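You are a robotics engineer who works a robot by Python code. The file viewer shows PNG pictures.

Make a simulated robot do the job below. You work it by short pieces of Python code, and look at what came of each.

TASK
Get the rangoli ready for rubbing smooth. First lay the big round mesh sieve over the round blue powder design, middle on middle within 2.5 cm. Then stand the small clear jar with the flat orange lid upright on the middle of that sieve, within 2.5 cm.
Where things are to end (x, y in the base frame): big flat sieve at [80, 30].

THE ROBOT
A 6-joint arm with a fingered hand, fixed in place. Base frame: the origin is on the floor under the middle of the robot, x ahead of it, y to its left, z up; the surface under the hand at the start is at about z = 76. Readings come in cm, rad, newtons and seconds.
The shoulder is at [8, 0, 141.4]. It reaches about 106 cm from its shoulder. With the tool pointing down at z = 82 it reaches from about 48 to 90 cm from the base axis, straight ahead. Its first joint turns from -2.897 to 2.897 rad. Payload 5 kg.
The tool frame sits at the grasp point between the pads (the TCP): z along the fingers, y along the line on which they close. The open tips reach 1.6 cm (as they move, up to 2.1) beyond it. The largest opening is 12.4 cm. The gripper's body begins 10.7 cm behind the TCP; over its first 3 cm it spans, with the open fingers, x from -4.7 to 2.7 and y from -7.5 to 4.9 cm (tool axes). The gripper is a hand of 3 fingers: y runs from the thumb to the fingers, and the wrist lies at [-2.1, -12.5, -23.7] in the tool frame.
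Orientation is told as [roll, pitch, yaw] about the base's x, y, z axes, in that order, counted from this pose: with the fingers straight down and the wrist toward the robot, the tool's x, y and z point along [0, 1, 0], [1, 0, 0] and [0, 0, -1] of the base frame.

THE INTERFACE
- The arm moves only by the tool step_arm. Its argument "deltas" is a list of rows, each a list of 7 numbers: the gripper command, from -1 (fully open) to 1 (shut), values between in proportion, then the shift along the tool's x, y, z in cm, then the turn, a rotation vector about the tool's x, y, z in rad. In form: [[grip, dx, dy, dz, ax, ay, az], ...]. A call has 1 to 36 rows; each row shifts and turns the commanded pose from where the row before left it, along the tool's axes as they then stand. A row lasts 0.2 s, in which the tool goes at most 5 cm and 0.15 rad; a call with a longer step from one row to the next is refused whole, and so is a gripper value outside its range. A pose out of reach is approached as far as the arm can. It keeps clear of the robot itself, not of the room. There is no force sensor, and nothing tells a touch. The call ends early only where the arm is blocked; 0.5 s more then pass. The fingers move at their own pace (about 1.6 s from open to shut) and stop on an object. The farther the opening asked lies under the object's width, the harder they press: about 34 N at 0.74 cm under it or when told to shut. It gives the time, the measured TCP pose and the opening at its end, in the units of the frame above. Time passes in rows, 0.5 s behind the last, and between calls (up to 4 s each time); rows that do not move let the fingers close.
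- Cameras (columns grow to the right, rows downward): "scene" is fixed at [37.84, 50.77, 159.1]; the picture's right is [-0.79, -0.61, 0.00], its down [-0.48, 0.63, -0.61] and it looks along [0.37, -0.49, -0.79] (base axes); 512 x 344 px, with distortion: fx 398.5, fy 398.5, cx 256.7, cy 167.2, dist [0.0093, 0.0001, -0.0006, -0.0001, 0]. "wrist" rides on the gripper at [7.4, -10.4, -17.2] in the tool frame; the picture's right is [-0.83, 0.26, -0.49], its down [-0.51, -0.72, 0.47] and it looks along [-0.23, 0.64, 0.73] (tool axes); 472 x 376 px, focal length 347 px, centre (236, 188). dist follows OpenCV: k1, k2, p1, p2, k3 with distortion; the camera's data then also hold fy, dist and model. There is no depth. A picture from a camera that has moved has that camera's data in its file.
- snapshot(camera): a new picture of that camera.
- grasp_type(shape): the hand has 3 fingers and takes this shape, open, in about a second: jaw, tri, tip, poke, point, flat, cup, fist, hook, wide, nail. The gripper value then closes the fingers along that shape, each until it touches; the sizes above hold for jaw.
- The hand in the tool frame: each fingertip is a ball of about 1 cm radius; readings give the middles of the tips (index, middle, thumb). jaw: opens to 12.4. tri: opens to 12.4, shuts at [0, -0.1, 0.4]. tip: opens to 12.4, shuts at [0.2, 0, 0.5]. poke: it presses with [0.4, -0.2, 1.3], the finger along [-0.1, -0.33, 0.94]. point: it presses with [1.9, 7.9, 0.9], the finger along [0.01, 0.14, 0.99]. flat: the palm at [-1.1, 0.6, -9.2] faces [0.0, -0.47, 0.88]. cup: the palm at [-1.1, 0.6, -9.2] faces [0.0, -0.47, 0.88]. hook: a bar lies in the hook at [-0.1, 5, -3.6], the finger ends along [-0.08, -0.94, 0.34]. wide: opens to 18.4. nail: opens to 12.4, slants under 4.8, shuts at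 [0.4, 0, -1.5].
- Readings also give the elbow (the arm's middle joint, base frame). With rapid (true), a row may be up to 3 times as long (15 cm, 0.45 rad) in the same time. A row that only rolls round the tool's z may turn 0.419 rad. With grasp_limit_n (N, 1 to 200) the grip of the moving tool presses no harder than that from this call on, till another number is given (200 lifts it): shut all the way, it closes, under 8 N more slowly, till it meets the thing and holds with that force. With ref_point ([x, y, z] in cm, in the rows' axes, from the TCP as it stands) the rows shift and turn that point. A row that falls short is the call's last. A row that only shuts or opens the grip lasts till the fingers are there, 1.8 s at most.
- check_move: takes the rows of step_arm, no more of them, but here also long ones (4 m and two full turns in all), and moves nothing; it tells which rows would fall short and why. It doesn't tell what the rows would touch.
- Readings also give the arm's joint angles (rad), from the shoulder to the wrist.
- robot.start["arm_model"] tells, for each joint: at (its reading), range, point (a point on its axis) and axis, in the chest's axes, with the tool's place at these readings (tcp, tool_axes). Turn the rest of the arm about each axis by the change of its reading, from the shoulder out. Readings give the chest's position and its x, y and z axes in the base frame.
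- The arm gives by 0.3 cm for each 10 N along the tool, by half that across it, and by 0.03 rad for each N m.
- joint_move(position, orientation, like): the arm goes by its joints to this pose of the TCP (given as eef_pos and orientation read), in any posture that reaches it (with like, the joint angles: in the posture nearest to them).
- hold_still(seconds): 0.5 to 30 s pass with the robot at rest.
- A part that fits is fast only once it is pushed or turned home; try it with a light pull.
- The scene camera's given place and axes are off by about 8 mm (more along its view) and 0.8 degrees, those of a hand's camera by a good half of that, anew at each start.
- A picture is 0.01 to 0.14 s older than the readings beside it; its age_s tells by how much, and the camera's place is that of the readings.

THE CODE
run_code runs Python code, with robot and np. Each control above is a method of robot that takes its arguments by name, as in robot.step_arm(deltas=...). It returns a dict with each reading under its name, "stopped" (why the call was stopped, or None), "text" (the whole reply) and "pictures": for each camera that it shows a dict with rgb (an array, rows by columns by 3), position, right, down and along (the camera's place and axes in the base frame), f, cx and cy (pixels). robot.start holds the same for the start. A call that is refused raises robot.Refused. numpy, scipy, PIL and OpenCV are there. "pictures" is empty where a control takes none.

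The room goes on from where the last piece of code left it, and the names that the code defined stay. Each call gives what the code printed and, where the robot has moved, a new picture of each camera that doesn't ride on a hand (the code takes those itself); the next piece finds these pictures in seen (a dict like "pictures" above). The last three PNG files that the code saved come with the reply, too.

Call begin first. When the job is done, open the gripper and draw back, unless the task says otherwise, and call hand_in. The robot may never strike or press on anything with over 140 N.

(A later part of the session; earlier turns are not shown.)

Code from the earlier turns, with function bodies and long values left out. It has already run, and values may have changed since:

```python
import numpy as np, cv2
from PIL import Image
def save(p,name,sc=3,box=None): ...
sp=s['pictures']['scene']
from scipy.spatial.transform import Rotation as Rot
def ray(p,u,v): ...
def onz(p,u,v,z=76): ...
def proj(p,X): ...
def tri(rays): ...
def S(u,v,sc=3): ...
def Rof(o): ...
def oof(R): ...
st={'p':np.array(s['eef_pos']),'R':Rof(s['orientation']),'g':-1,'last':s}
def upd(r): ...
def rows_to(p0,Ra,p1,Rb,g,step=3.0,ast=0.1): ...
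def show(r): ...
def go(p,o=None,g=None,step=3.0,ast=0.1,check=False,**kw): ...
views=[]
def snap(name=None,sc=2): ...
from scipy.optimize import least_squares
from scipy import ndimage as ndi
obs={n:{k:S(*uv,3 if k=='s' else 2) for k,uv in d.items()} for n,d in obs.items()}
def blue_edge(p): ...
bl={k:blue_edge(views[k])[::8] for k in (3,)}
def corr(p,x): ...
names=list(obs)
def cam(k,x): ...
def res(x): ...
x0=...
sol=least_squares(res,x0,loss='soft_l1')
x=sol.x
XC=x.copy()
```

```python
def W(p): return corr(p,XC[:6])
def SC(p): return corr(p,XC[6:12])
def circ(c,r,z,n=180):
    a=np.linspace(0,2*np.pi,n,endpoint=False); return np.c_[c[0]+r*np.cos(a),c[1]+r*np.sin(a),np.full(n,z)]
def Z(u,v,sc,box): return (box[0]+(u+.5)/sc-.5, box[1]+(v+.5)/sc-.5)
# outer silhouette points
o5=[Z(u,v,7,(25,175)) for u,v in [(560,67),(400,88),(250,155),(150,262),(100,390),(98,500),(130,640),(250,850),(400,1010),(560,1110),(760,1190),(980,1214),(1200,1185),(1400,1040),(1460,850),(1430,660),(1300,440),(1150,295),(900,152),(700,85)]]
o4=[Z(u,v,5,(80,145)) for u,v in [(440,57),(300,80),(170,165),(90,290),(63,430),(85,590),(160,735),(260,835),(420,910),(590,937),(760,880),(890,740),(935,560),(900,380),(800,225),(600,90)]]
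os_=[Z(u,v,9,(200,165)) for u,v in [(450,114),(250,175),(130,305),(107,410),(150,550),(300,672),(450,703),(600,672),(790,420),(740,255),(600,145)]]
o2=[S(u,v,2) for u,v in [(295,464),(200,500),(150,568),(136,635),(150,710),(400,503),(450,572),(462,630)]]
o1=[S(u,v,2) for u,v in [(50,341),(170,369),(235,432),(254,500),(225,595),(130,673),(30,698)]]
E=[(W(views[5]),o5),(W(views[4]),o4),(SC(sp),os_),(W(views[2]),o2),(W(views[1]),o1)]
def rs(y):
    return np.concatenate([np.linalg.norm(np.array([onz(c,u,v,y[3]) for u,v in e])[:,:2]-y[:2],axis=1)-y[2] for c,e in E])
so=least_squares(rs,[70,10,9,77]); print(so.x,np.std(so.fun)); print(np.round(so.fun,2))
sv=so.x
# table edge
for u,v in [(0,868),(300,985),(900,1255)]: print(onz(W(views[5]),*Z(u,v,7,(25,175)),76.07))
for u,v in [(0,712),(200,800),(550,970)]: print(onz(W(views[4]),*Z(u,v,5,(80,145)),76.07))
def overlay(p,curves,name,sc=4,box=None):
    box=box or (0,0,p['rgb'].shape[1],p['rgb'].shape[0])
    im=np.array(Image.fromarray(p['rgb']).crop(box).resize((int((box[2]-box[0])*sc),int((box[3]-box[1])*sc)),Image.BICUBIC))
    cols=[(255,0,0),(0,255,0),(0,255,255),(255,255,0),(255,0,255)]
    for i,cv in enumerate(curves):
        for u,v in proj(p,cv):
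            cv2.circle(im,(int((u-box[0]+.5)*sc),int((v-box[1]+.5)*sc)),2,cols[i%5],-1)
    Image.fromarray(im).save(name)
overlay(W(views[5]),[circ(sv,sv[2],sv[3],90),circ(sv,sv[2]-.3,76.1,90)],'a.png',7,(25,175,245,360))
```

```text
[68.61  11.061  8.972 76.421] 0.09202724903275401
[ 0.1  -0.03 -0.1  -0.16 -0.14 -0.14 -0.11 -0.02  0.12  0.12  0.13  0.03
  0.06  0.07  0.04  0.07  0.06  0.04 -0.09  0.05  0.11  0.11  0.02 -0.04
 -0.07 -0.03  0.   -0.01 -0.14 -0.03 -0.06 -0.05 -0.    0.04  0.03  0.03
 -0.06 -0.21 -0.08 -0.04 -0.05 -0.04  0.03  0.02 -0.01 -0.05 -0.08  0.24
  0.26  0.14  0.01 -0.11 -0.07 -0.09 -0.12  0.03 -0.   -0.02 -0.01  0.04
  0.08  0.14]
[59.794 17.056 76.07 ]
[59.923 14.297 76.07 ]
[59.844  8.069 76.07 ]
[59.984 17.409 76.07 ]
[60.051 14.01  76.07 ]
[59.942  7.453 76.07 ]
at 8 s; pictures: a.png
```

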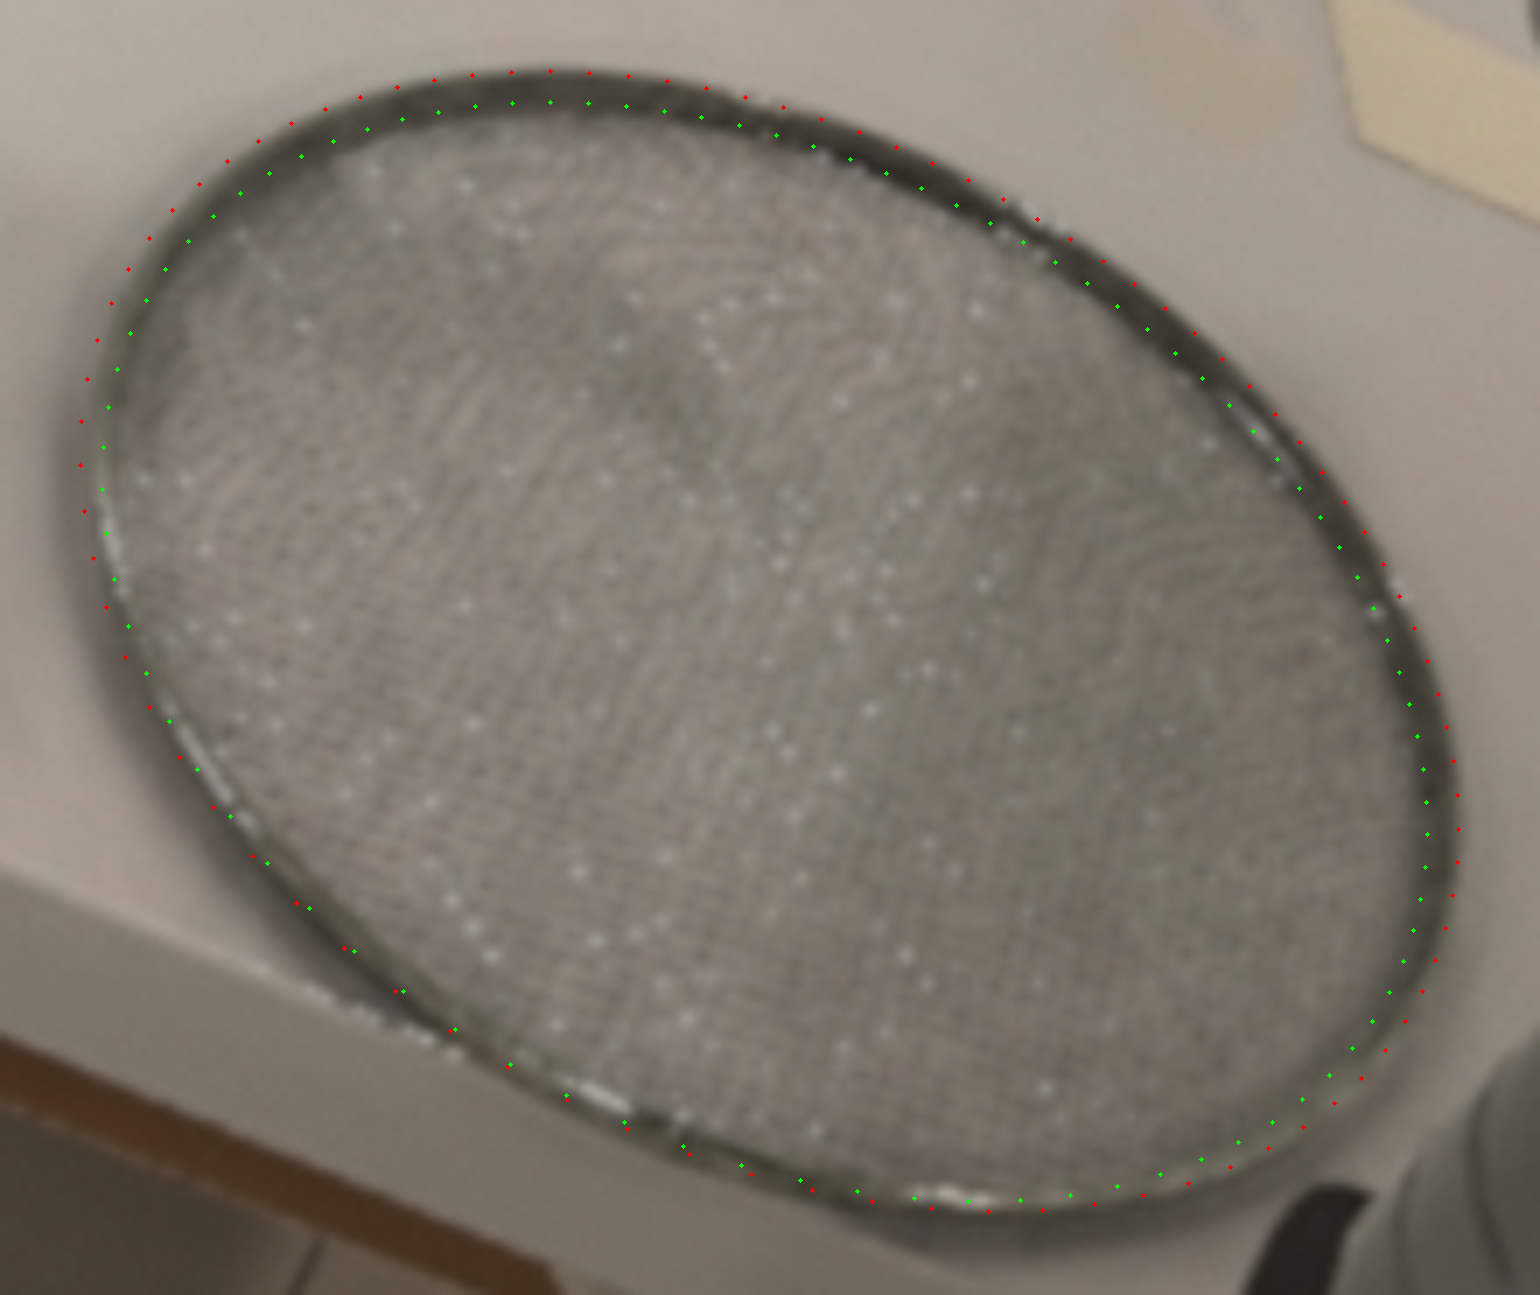

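```python
def campose(p,o):
    R=Rof(o); q=dict(views[0]); Rv=views[0]['R']
    q['position']=np.array(p)+R@Rv.T@(views[0]['position']-views[0]['tcp'])
    for k in ('right','down','along'): q[k]=R@Rv.T@views[0][k]
    return W(q)
for p,o in [([66,5,85.5],[0,-0.8,0]),([66,7,85.5],[0,-0.9,0]),([66,4,85.5],[0,-0.8,0.3]),([67,6,85.5],[-0.3,-0.8,0.3]),([68,6,84.5],[0,-0.7,0.3])]:
    c=campose(p,o); print(p,o,c['position'],np.round(proj(c,circ(sv,9,76.5,8))).tolist()); go(p,o,check=True)
```

```text
[66, 5, 85.5] [0, -0.8, 0] [46.948 12.256 90.056] [[109.0, 269.0], [26.0, 245.0], [-65.0, 259.0], [-102.0, 344.0], [20.0, 451.0], [168.0, 446.0], [203.0, 377.0], [171.0, 314.0]]
every row is in reach
fingertips at the last pose, as now bent (base frame): [[71.4, 5.9, 90.4], [71.5, 3.4, 90.4], [61.3, 5.0, 80.3]]
[66, 7, 85.5] [0, -0.9, 0] [46.589 14.256 88.131] [[121.0, 294.0], [41.0, 271.0], [-41.0, 284.0], [-62.0, 368.0], [72.0, 475.0], [208.0, 468.0], [228.0, 400.0], [187.0, 338.0]]
every row is in reach
fingertips at the last pose, as now bent (base frame): [[70.9, 7.9, 90.9], [71.0, 5.4, 90.9], [61.8, 7.0, 79.8]]
[66, 4, 85.5] [0, -0.8, 0.3] [45.655  5.302 90.056] [[138.0, 275.0], [68.0, 244.0], [-13.0, 239.0], [-71.0, 285.0], [-14.0, 382.0], [131.0, 425.0], [200.0, 382.0], [188.0, 323.0]]
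every row is in reach
fingertips at the last pose, as now bent (base frame): [[70.9, 6.4, 90.4], [71.7, 4.1, 90.4], [61.5, 2.5, 80.3]]
[67, 6, 85.5] [-0.3, -0.8, 0.3] [47.265 12.361 88.038] [[113.0, 265.0], [40.0, 222.0], [-46.0, 212.0], [-99.0, 281.0], [-4.0, 423.0], [144.0, 460.0], [189.0, 397.0], [166.0, 325.0]]
every row is in reach
fingertips at the last pose, as now bent (base frame): [[72.1, 8.3, 90.2], [72.4, 5.9, 90.8], [62.5, 4.5, 80.3]]
[68, 6, 84.5] [0, -0.7, 0.3] [48.18   7.465 90.935] [[161.0, 270.0], [89.0, 237.0], [4.0, 237.0], [-59.0, 297.0], [2.0, 417.0], [158.0, 457.0], [228.0, 397.0], [214.0, 325.0]]
every row is in reach
fingertips at the last pose, as now bent (base frame): [[73.3, 8.5, 88.9], [74.2, 6.2, 88.8], [63.0, 4.4, 79.8]]
at 8 s; pictures: scene
```

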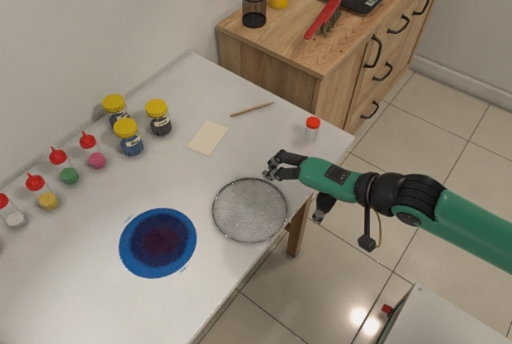

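```python
go([64.5,8,85.3],[0,-0.8,0])
v=snap('a.png',3)
go([66,11,92],[0,0,0])
r=robot.grasp_type(shape='wide'); upd(r); print(r['text'])
snap('b.png',2)
```

```text
t 9.2 pos [64.72, 8.06, 85.32] ori [-0.004, -0.8, -0.002] w 12.38 stop None q [-0.194, -0.211, 0.0, 1.698, -1.363, -0.201, 1.381]
view 6 [45.11 15.61 89.89]
t 11.7 pos [65.78, 10.91, 92.11] ori [-0.002, -0.003, 0.003] w 12.38 stop None q [-0.19, 0.197, 0.0, 1.88, -0.113, -1.436, 0.166]
t: 12.6
eef_pos: [65.8, 10.9, 92.1]
orientation: [-0.002, -0.003, 0.003]
grip_width: 18.24
shape: wide
fingertips: [[0.96, 9.91, -1.84], [-1.64, 9.76, -1.58], [0.1, -10.3, -1.78]]
joint angles: [-0.19, 0.197, 0.0, 1.88, -0.113, -1.436, 0.166]
elbow: [19.77, 2.35, 101.42]
chest position: [0.03, -0.07, 141.33]
chest axes: [[1.0, 0.0, 0.0], [0.0, 1.0, 0.0], [0.0, 0.0, 1.0]]
view 7 [ 55.43  18.25 109.45]
at 13 s; pictures: scene, a.png, b.png
```

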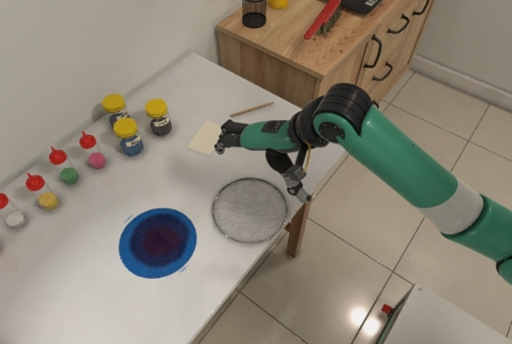

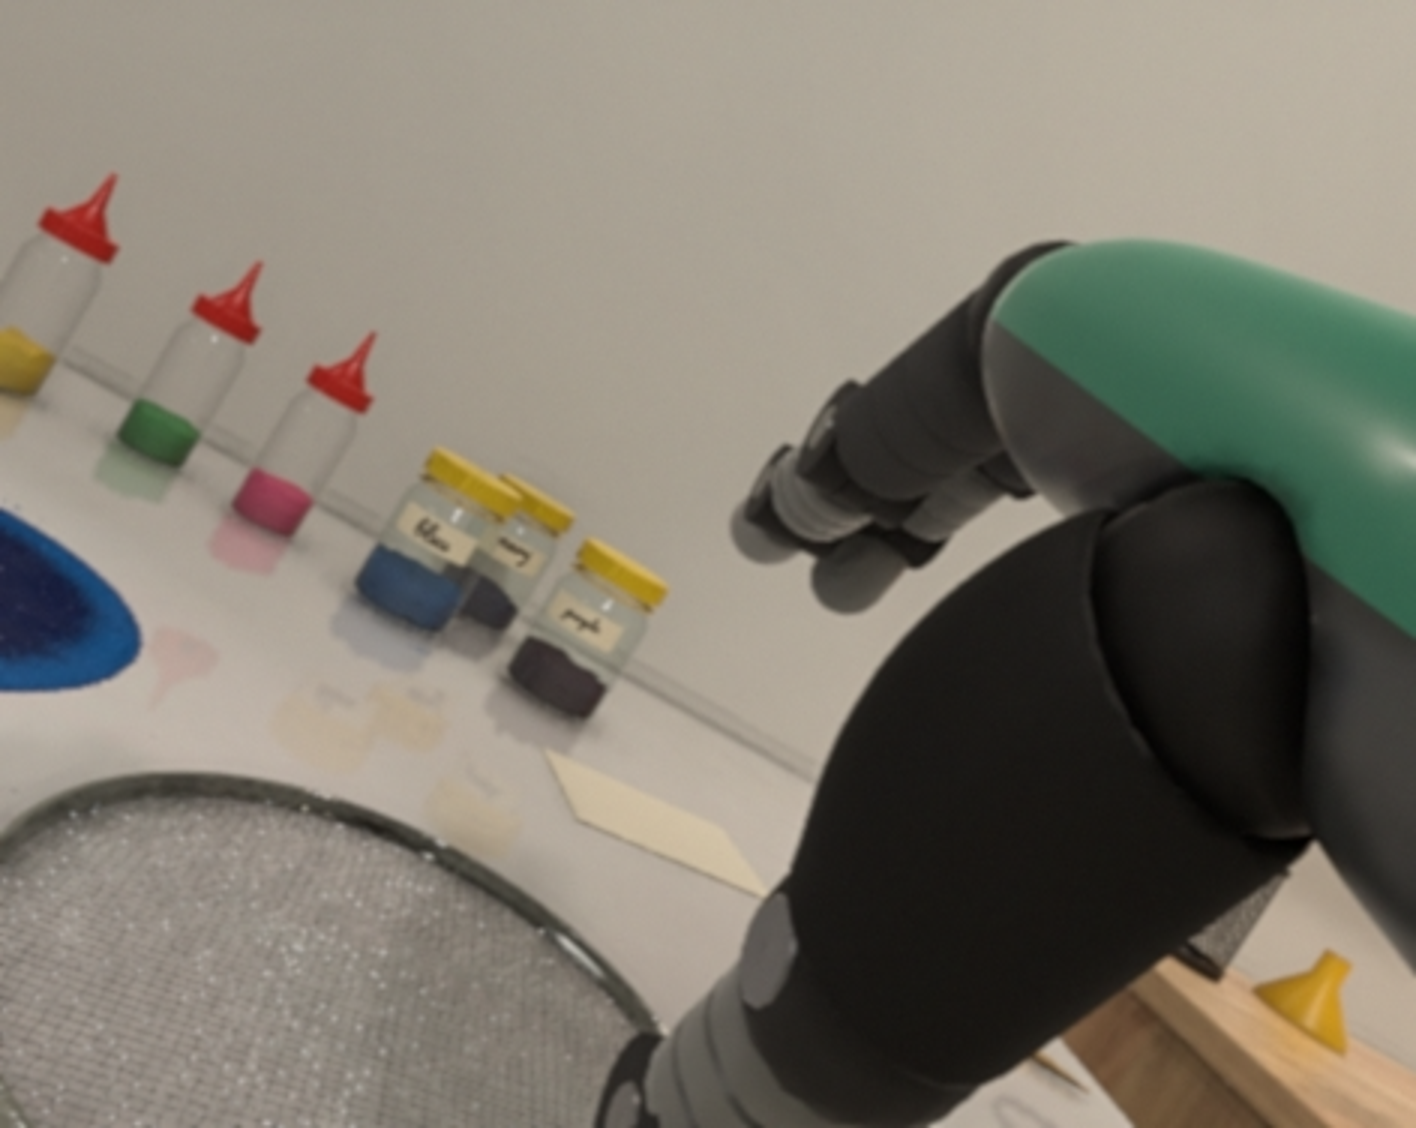

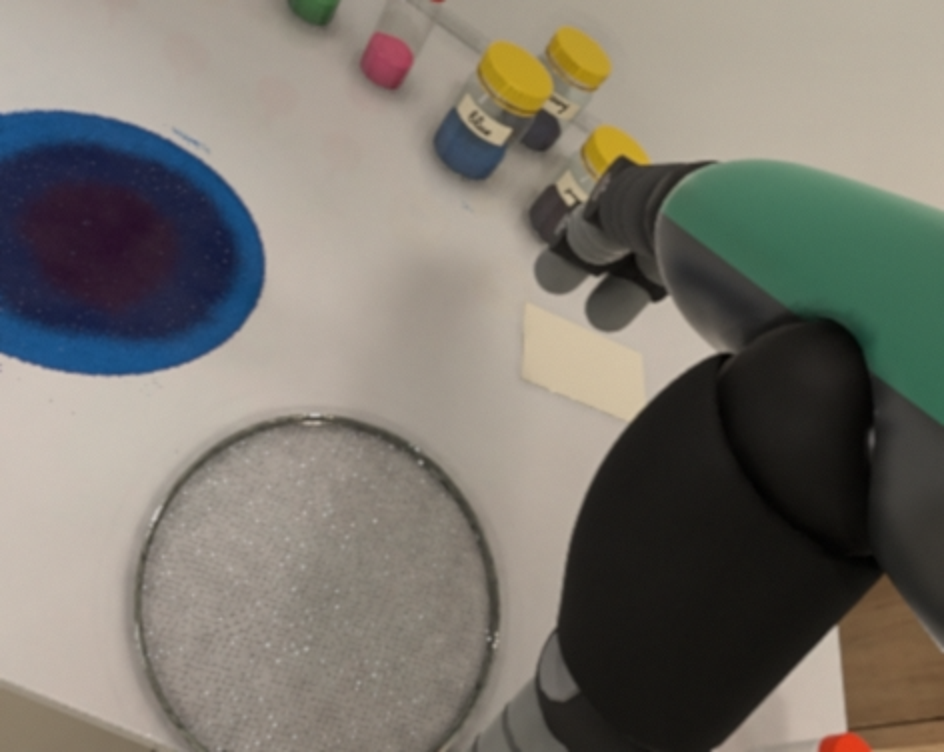

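```python
r=robot.hold_still(seconds=1); upd(r); print(r['fingertips'],r['grip_width'])
def polar(p,c,z,r0=7.4,r1=10.4,nr=120,na=1080):
    a=np.linspace(-np.pi,np.pi,na,endpoint=False); rr=np.linspace(r1,r0,nr+1)
    A,Rr=np.meshgrid(a,rr)
    X=np.c_[(c[0]+Rr*np.cos(A)).ravel(),(c[1]+Rr*np.sin(A)).ravel(),np.full(A.size,z)]
    uv=proj(p,X).reshape(*A.shape,2).astype(np.float32)
    im=cv2.remap(p['rgb'],uv[...,0],uv[...,1],cv2.INTER_CUBIC)
    im=np.clip((im.astype(float)-40)*1.6,0,255).astype(np.uint8)
    k=int(round((r1-9.0)/(r1-r0)*nr)); im[k,::6]=(255,0,0)
    k=int(round((r1-8.5)/(r1-r0)*nr)); im[k,::6]=(0,255,0)
    return im
for nm,z in (('a.png',76.9),('b.png',76.1)):
    ims=[polar(W(views[k]),sv,z) for k in (1,2,3,7,4,5,6)]+[polar(SC(sp),sv,z)]
    Image.fromarray(np.vstack(ims)).resize((1440,1290)).save(nm)
```

```text
[[0.89, 10.05, -1.93], [-1.61, 10.11, -1.9], [0.02, -10.33, -2.03]] 18.38
at 14 s; pictures: scene, a.png, b.png
```

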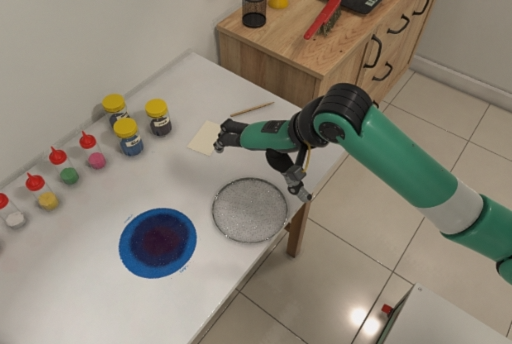

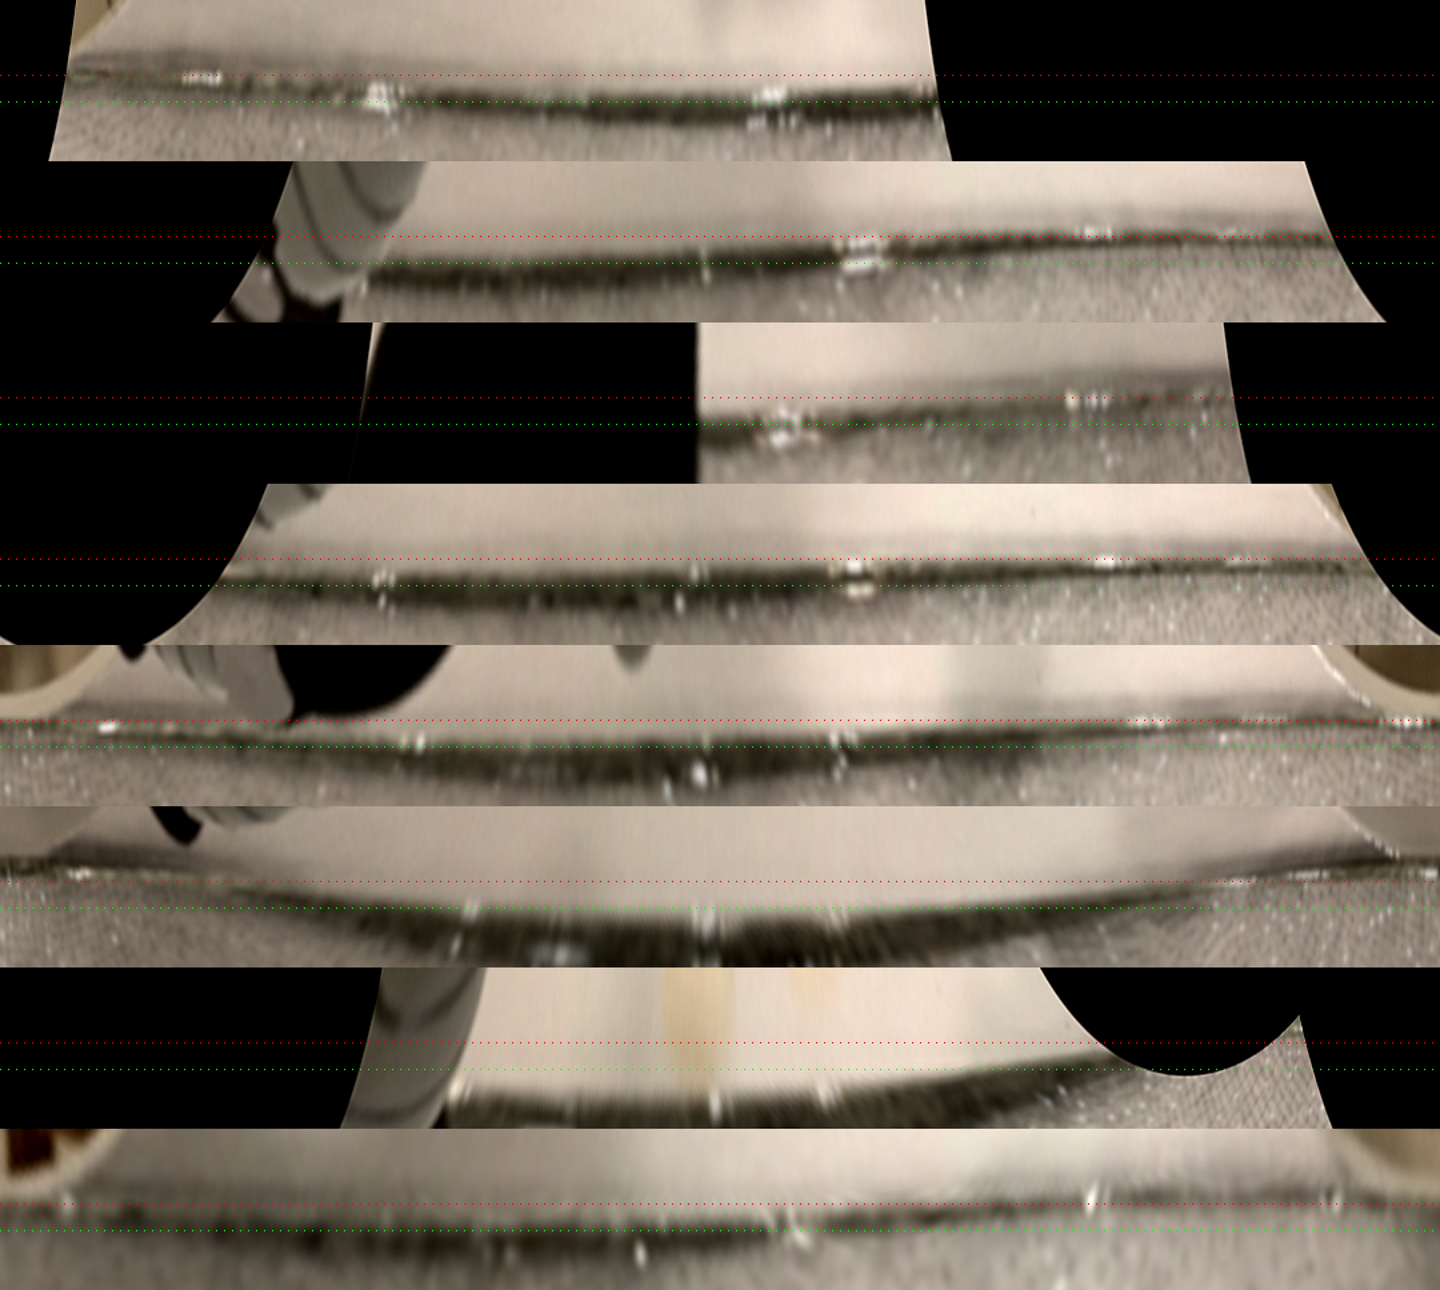

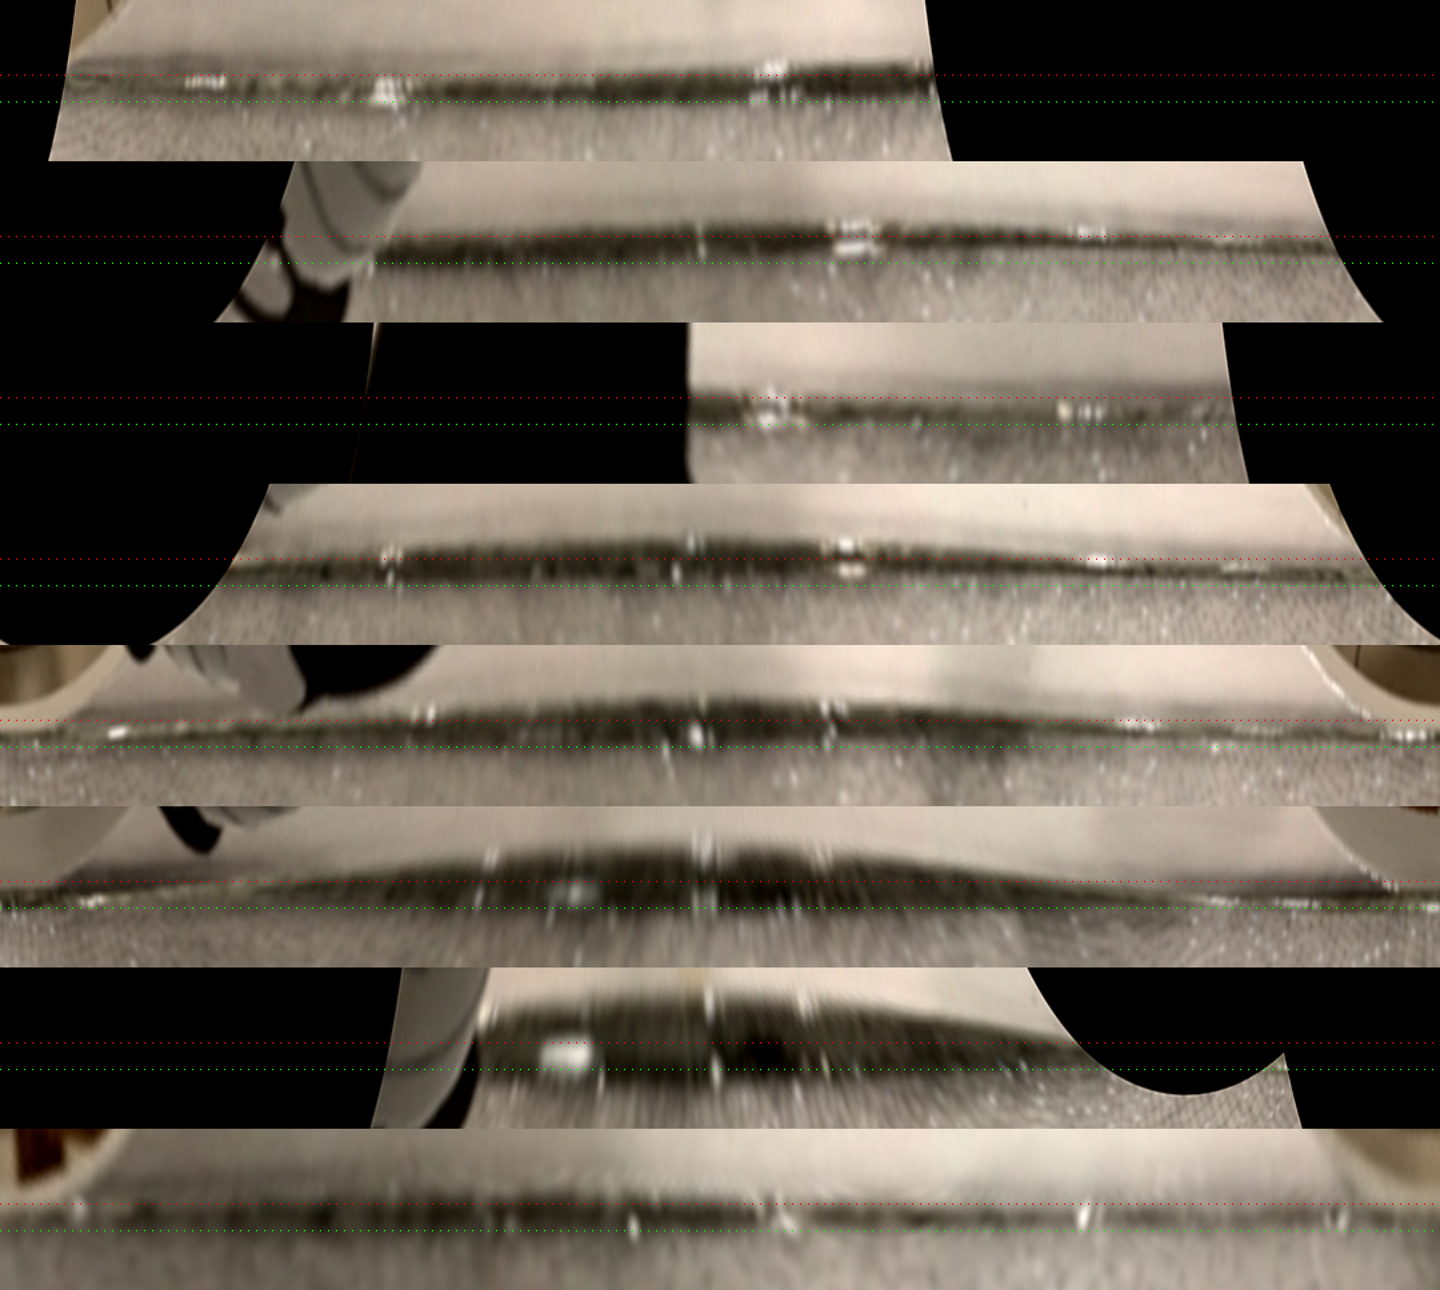

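```python
for g in (-0.95,-0.9,-0.85,-0.8,-0.7,-1):
    r=robot.step_arm(deltas=[[g,0,0,0,0,0,0]]*4); upd(r); print(g,r['grip_width'],r['fingertips'],r['eef_pos'])
v=snap()
T=st['p']+np.array(r['fingertips'])@st['R'].T
def ballpts(c,p,rad=1.0,n=40):
    d=c-p['position']; d/=np.linalg.norm(d); a=np.cross(d,[0,0,1]); a/=np.linalg.norm(a); b=np.cross(d,a)
    t=np.linspace(0,2*np.pi,n); return c+rad*(np.outer(np.cos(t),a)+np.outer(np.sin(t),b))
overlay(W(v),[ballpts(c,W(v)) for c in T],'a.png',10,(250,70,350,180))
s2=robot.snapshot(camera='scene')['pictures']['scene']
overlay(SC(s2),[ballpts(c,SC(s2),n=16) for c in T],'b.png',10,(205,110,325,210))
```

```text
-0.95 17.97 [[0.76, 9.91, -1.66], [-1.65, 9.89, -1.56], [-0.03, -9.93, -1.77]] [65.79, 10.9, 92.09]
-0.9 17.37 [[0.81, 9.67, -1.42], [-1.53, 9.64, -1.37], [0.07, -9.75, -1.59]] [65.79, 10.9, 92.09]
-0.85 17.02 [[0.88, 9.41, -1.28], [-1.49, 9.49, -1.12], [0.02, -9.5, -1.26]] [65.79, 10.9, 92.09]
-0.8 16.71 [[0.87, 9.09, -1.01], [-1.49, 9.19, -0.97], [-0.04, -9.3, -1.04]] [65.79, 10.9, 92.1]
-0.7 15.53 [[0.79, 8.74, -0.63], [-1.52, 8.8, -0.53], [0.03, -8.89, -0.76]] [65.79, 10.9, 92.09]
-1 18.27 [[0.77, 10.21, -1.88], [-1.55, 10.22, -1.75], [-0.08, -10.09, -1.88]] [65.79, 10.9, 92.09]
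view 8 [ 55.43  18.25 109.44]
at 21 s; pictures: scene, a.png, b.png
```

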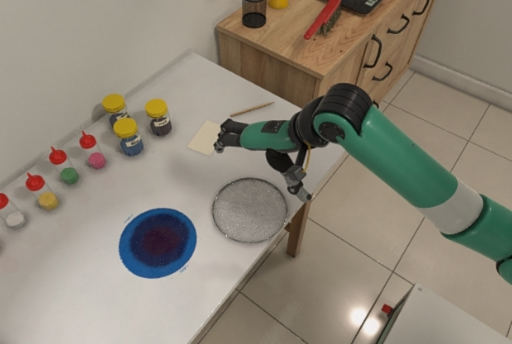

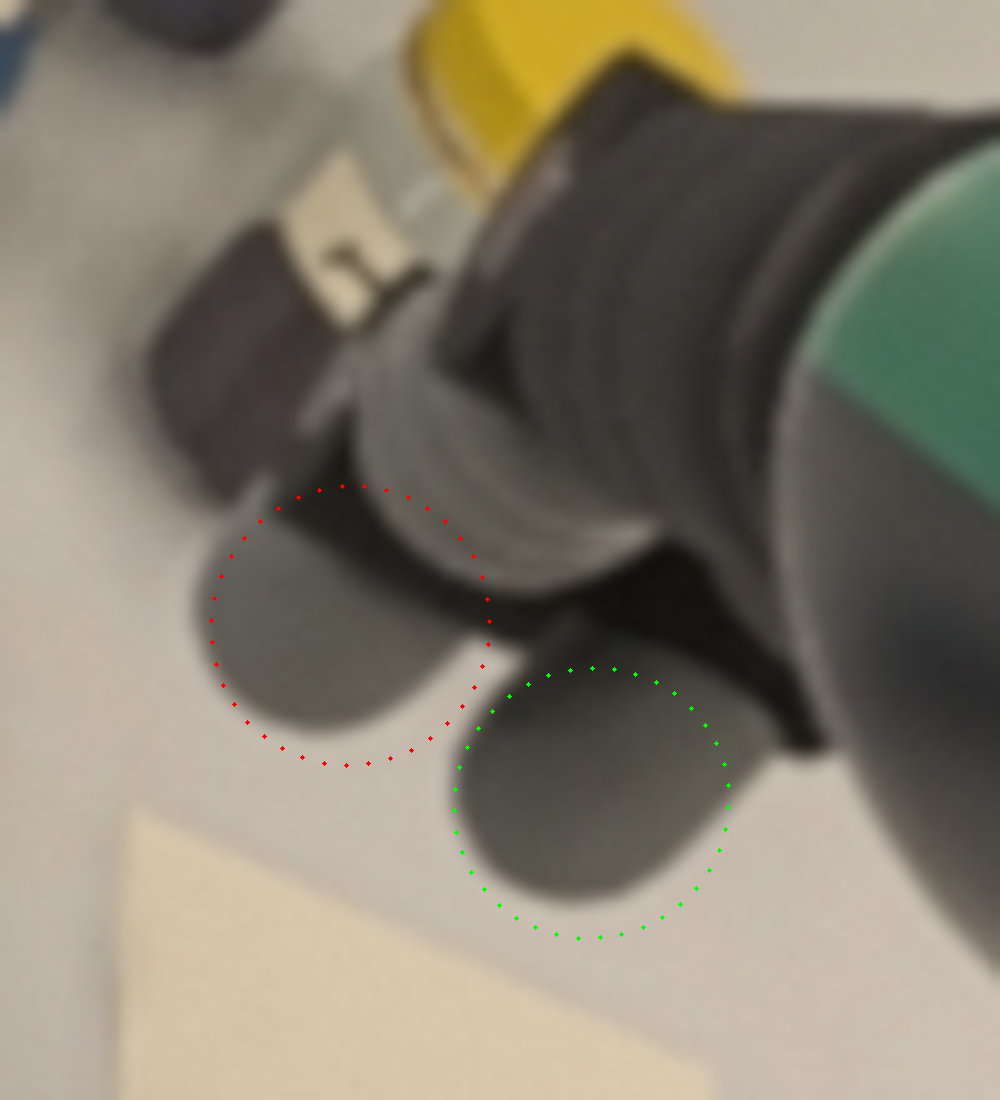

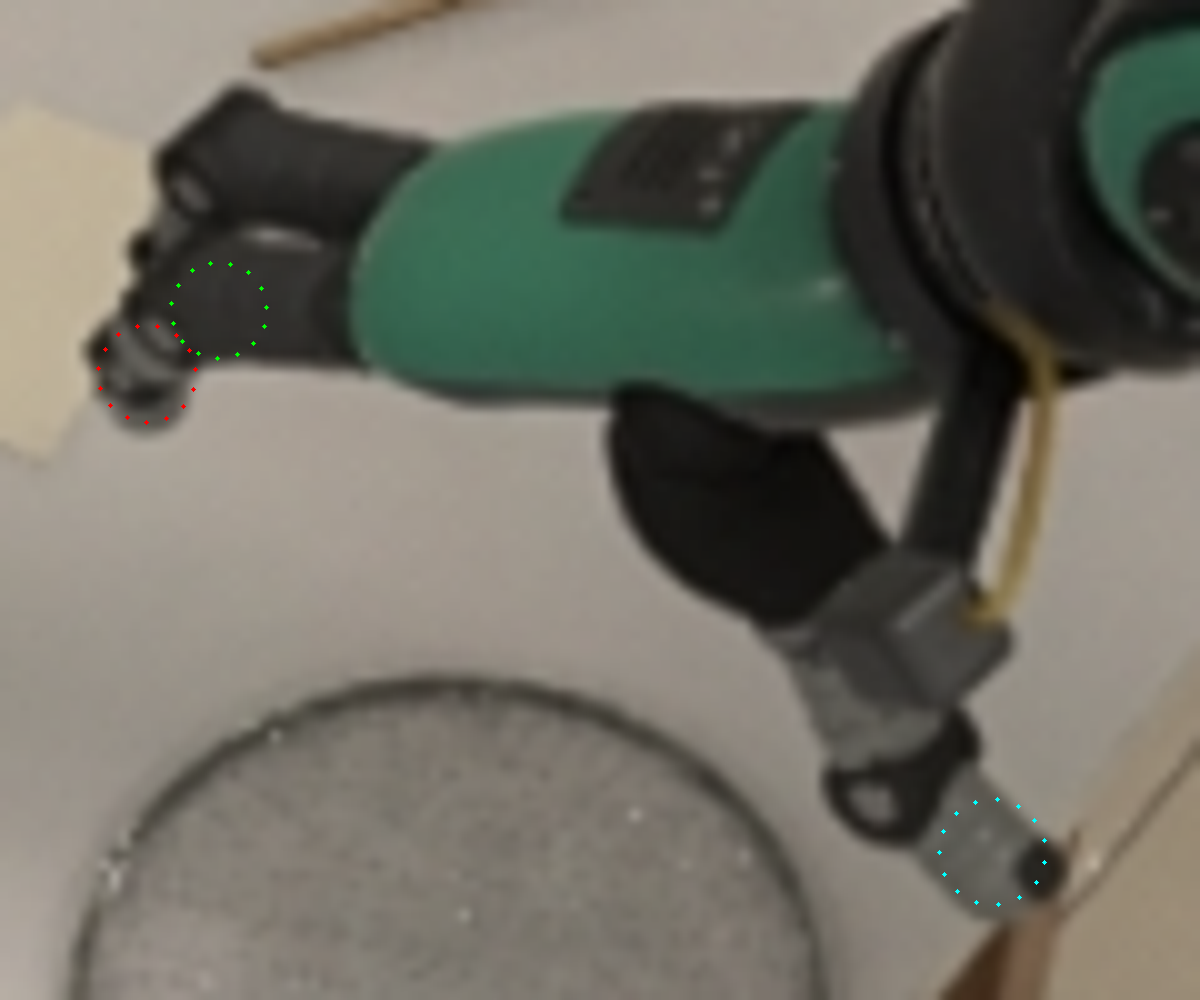

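```python
go([68,14,108],[0,0,0])
for o in ([0.8,-0.5,0],[0.9,-0.4,0.2],[0.8,0,0.6]):
    R=Rof(o); d=SC(sp)['position']-np.array([68,16,110]); d/=np.linalg.norm(d); print(o,R[:,0]@d); go([68,16,110],o,check=True)
```

```text
t 22.9 pos [68.03, 13.78, 108.12] ori [-0.002, -0.003, 0.003] w 18.27 stop None q [-0.241, 0.468, 0.0, 1.977, -0.147, -1.806, 0.155]
[0.8, -0.5, 0] 0.972813105131877
every row is in reach
fingertips at the last pose, as now bent (base frame): [[76.1, 15.4, 116.3], [77.0, 13.9, 114.9], [58.5, 14.8, 106.1]]
[0.9, -0.4, 0.2] 0.9988990839411321
every row is in reach
fingertips at the last pose, as now bent (base frame): [[76.7, 16.9, 115.4], [77.8, 15.7, 113.7], [58.7, 12.8, 106.9]]
[0.8, 0, 0.6] 0.9962687364413559
every row is in reach
fingertips at the last pose, as now bent (base frame): [[76.9, 21.2, 111.7], [77.8, 20.0, 110.0], [60.5, 9.3, 111.1]]
at 23 s; pictures: scene
```

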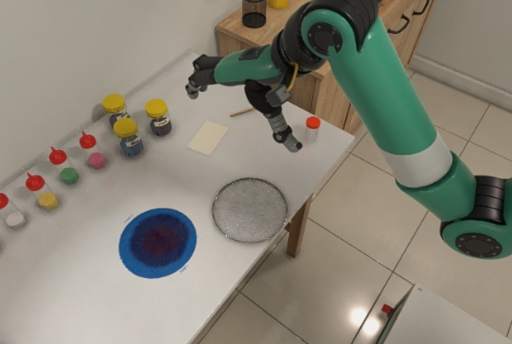

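```python
go([68,20,110],[0.9,-0.4,0.2],g=-0.9)
r=robot.hold_still(seconds=1); upd(r); print(r['fingertips'],r['grip_width'])
def profile(name,xs=0.0,sc=40):
    p=SC(robot.snapshot(camera='scene')['pictures']['scene'])
    ys=np.arange(-15,15,1/sc); zs=np.arange(-16,4,1/sc)
    Y,Zz=np.meshgrid(ys,zs)
    X=st['p']+np.c_[np.full(Y.size,xs),Y.ravel(),Zz.ravel()]@st['R'].T
    uv=proj(p,X).reshape(*Y.shape,2).astype(np.float32)
    im=cv2.remap(p['rgb'],uv[...,0],uv[...,1],cv2.INTER_CUBIC)
    im=np.clip(255*(im/255.)**0.7,0,255).astype(np.uint8)
    for t in st['last']['fingertips']:
        cv2.circle(im,(int((t[1]+15)*sc),int((t[2]+16)*sc)),sc,(255,0,0),1)
    Image.fromarray(im).save(name)
profile('a.png')
```

```text
t 25.5 pos [68.05, 20.32, 109.9] ori [0.904, -0.394, 0.196] w 17.41 stop None q [0.054, 0.248, 0.0, 1.85, 1.026, -1.183, -0.021]
[[0.83, 9.68, -1.37], [-1.51, 9.72, -1.24], [-0.04, -9.71, -1.48]] 17.41
at 26 s; pictures: scene, a.png
```

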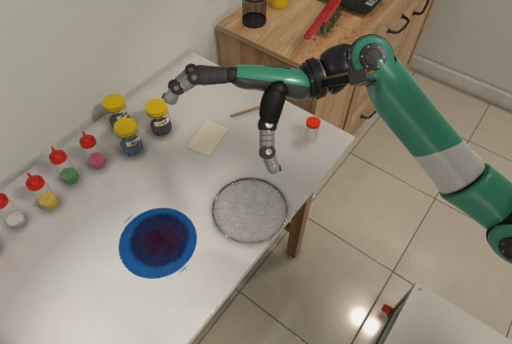

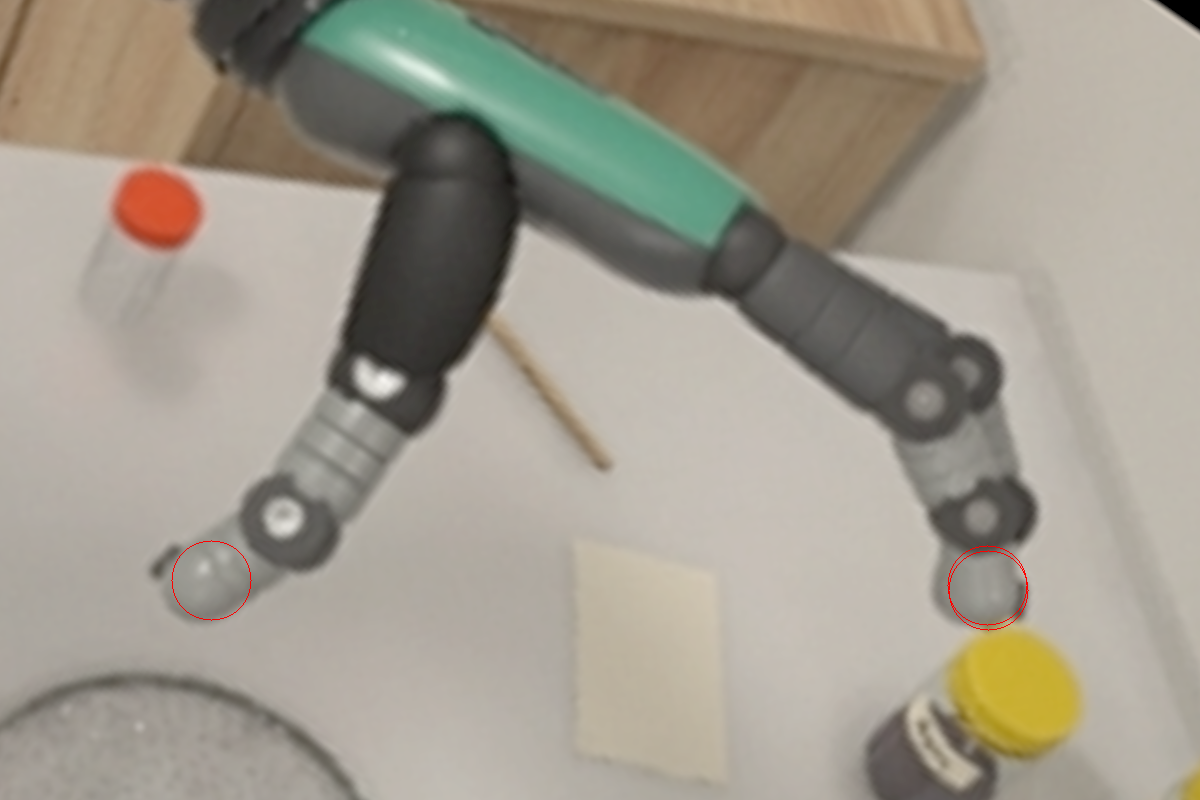

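```python
def profile_im(xs=0.0,sc=50,yr=(-8,8),zr=(-10,3)):
    p=SC(robot.snapshot(camera='scene')['pictures']['scene'])
    ys=np.arange(yr[0],yr[1],1/sc); zs=np.arange(zr[0],zr[1],1/sc)
    Y,Zz=np.meshgrid(ys,zs)
    X=st['p']+np.c_[np.full(Y.size,xs),Y.ravel(),Zz.ravel()]@st['R'].T
    uv=proj(p,X).reshape(*Y.shape,2).astype(np.float32)
    im=cv2.remap(p['rgb'],uv[...,0],uv[...,1],cv2.INTER_CUBIC)
    im=np.clip(255*(im/255.)**0.7,0,255).astype(np.uint8)
    for t in st['last']['fingertips']:
        cv2.circle(im,(int((t[1]-yr[0])*sc),int((t[2]-zr[0])*sc)),sc,(255,0,0),1)
    return im
def grip(g,n=3,**kw):
    st['g']=g
    r=robot.step_arm(deltas=[[g,0,0,0,0,0,0]]*n,**kw); upd(r); print(g,r['grip_width'],r['fingertips'],r['eef_pos'],r['orientation'],r['stopped']); return r
r=robot.grasp_type(shape='nail'); upd(r); print(r['fingertips'])
ims=[]
for g in (0.2,0.5,0.75,1):
    grip(g); ims.append(profile_im())
Image.fromarray(np.vstack([np.hstack(ims[:2]),np.hstack(ims[2:])])).save('a.png')
snap('c.png')
r=robot.grasp_type(shape='tip'); upd(r); print(r['fingertips'])
ims=[]
for g in (0.2,0.5,0.75,1):
    grip(g); ims.append(profile_im())
Image.fromarray(np.vstack([np.hstack(ims[:2]),np.hstack(ims[2:])])).save('b.png')
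```

```text
[[0.11, 7.13, 0.34], [-1.23, -0.27, -5.07], [0.13, -7.42, 0.23]]
0.2 4.97 [[0.24, 3.49, -1.33], [-1.21, -0.41, -5.7], [0.3, -3.64, -1.52]] [68.05, 20.31, 109.86] [0.906, -0.394, 0.195] None
0.5 3.07 [[0.48, 2.56, -1.43], [-1.33, -0.44, -5.75], [0.35, -2.58, -1.72]] [68.05, 20.31, 109.86] [0.906, -0.394, 0.195] None
0.75 1.42 [[0.48, 1.78, -1.46], [-1.28, -0.42, -5.53], [0.32, -1.91, -1.59]] [68.04, 20.31, 109.86] [0.906, -0.394, 0.195] None
1 0.02 [[0.7, 0.48, -1.44], [-1.22, -0.59, -6.5], [0.36, -0.77, -1.64]] [68.04, 20.31, 109.86] [0.906, -0.394, 0.195] None
view 9 [ 54.29   8.33 121.25]
[[0.02, 6.92, 0.38], [-1.21, -0.4, -5.69], [-0.03, -6.69, 0.26]]
0.2 5.0 [[0.11, 3.38, 0.61], [-1.21, -0.37, -5.66], [0.0, -3.51, 0.38]] [68.14, 20.26, 109.83] [0.906, -0.394, 0.195] None
0.5 2.88 [[0.14, 2.47, 0.47], [-1.32, -0.44, -5.71], [0.01, -2.65, 0.44]] [68.14, 20.26, 109.83] [0.906, -0.394, 0.195] None
0.75 1.39 [[0.23, 1.69, 0.5], [-1.24, -0.45, -5.69], [-0.07, -1.82, 0.26]] [68.14, 20.26, 109.83] [0.906, -0.394, 0.195] None
1 0.0 [[0.39, 0.62, 0.5], [-1.18, -0.41, -6.38], [-0.1, -0.61, 0.32]] [68.14, 20.26, 109.83] [0.906, -0.394, 0.195] None
at 43 s; pictures: scene, a.png, c.png, b.png
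```

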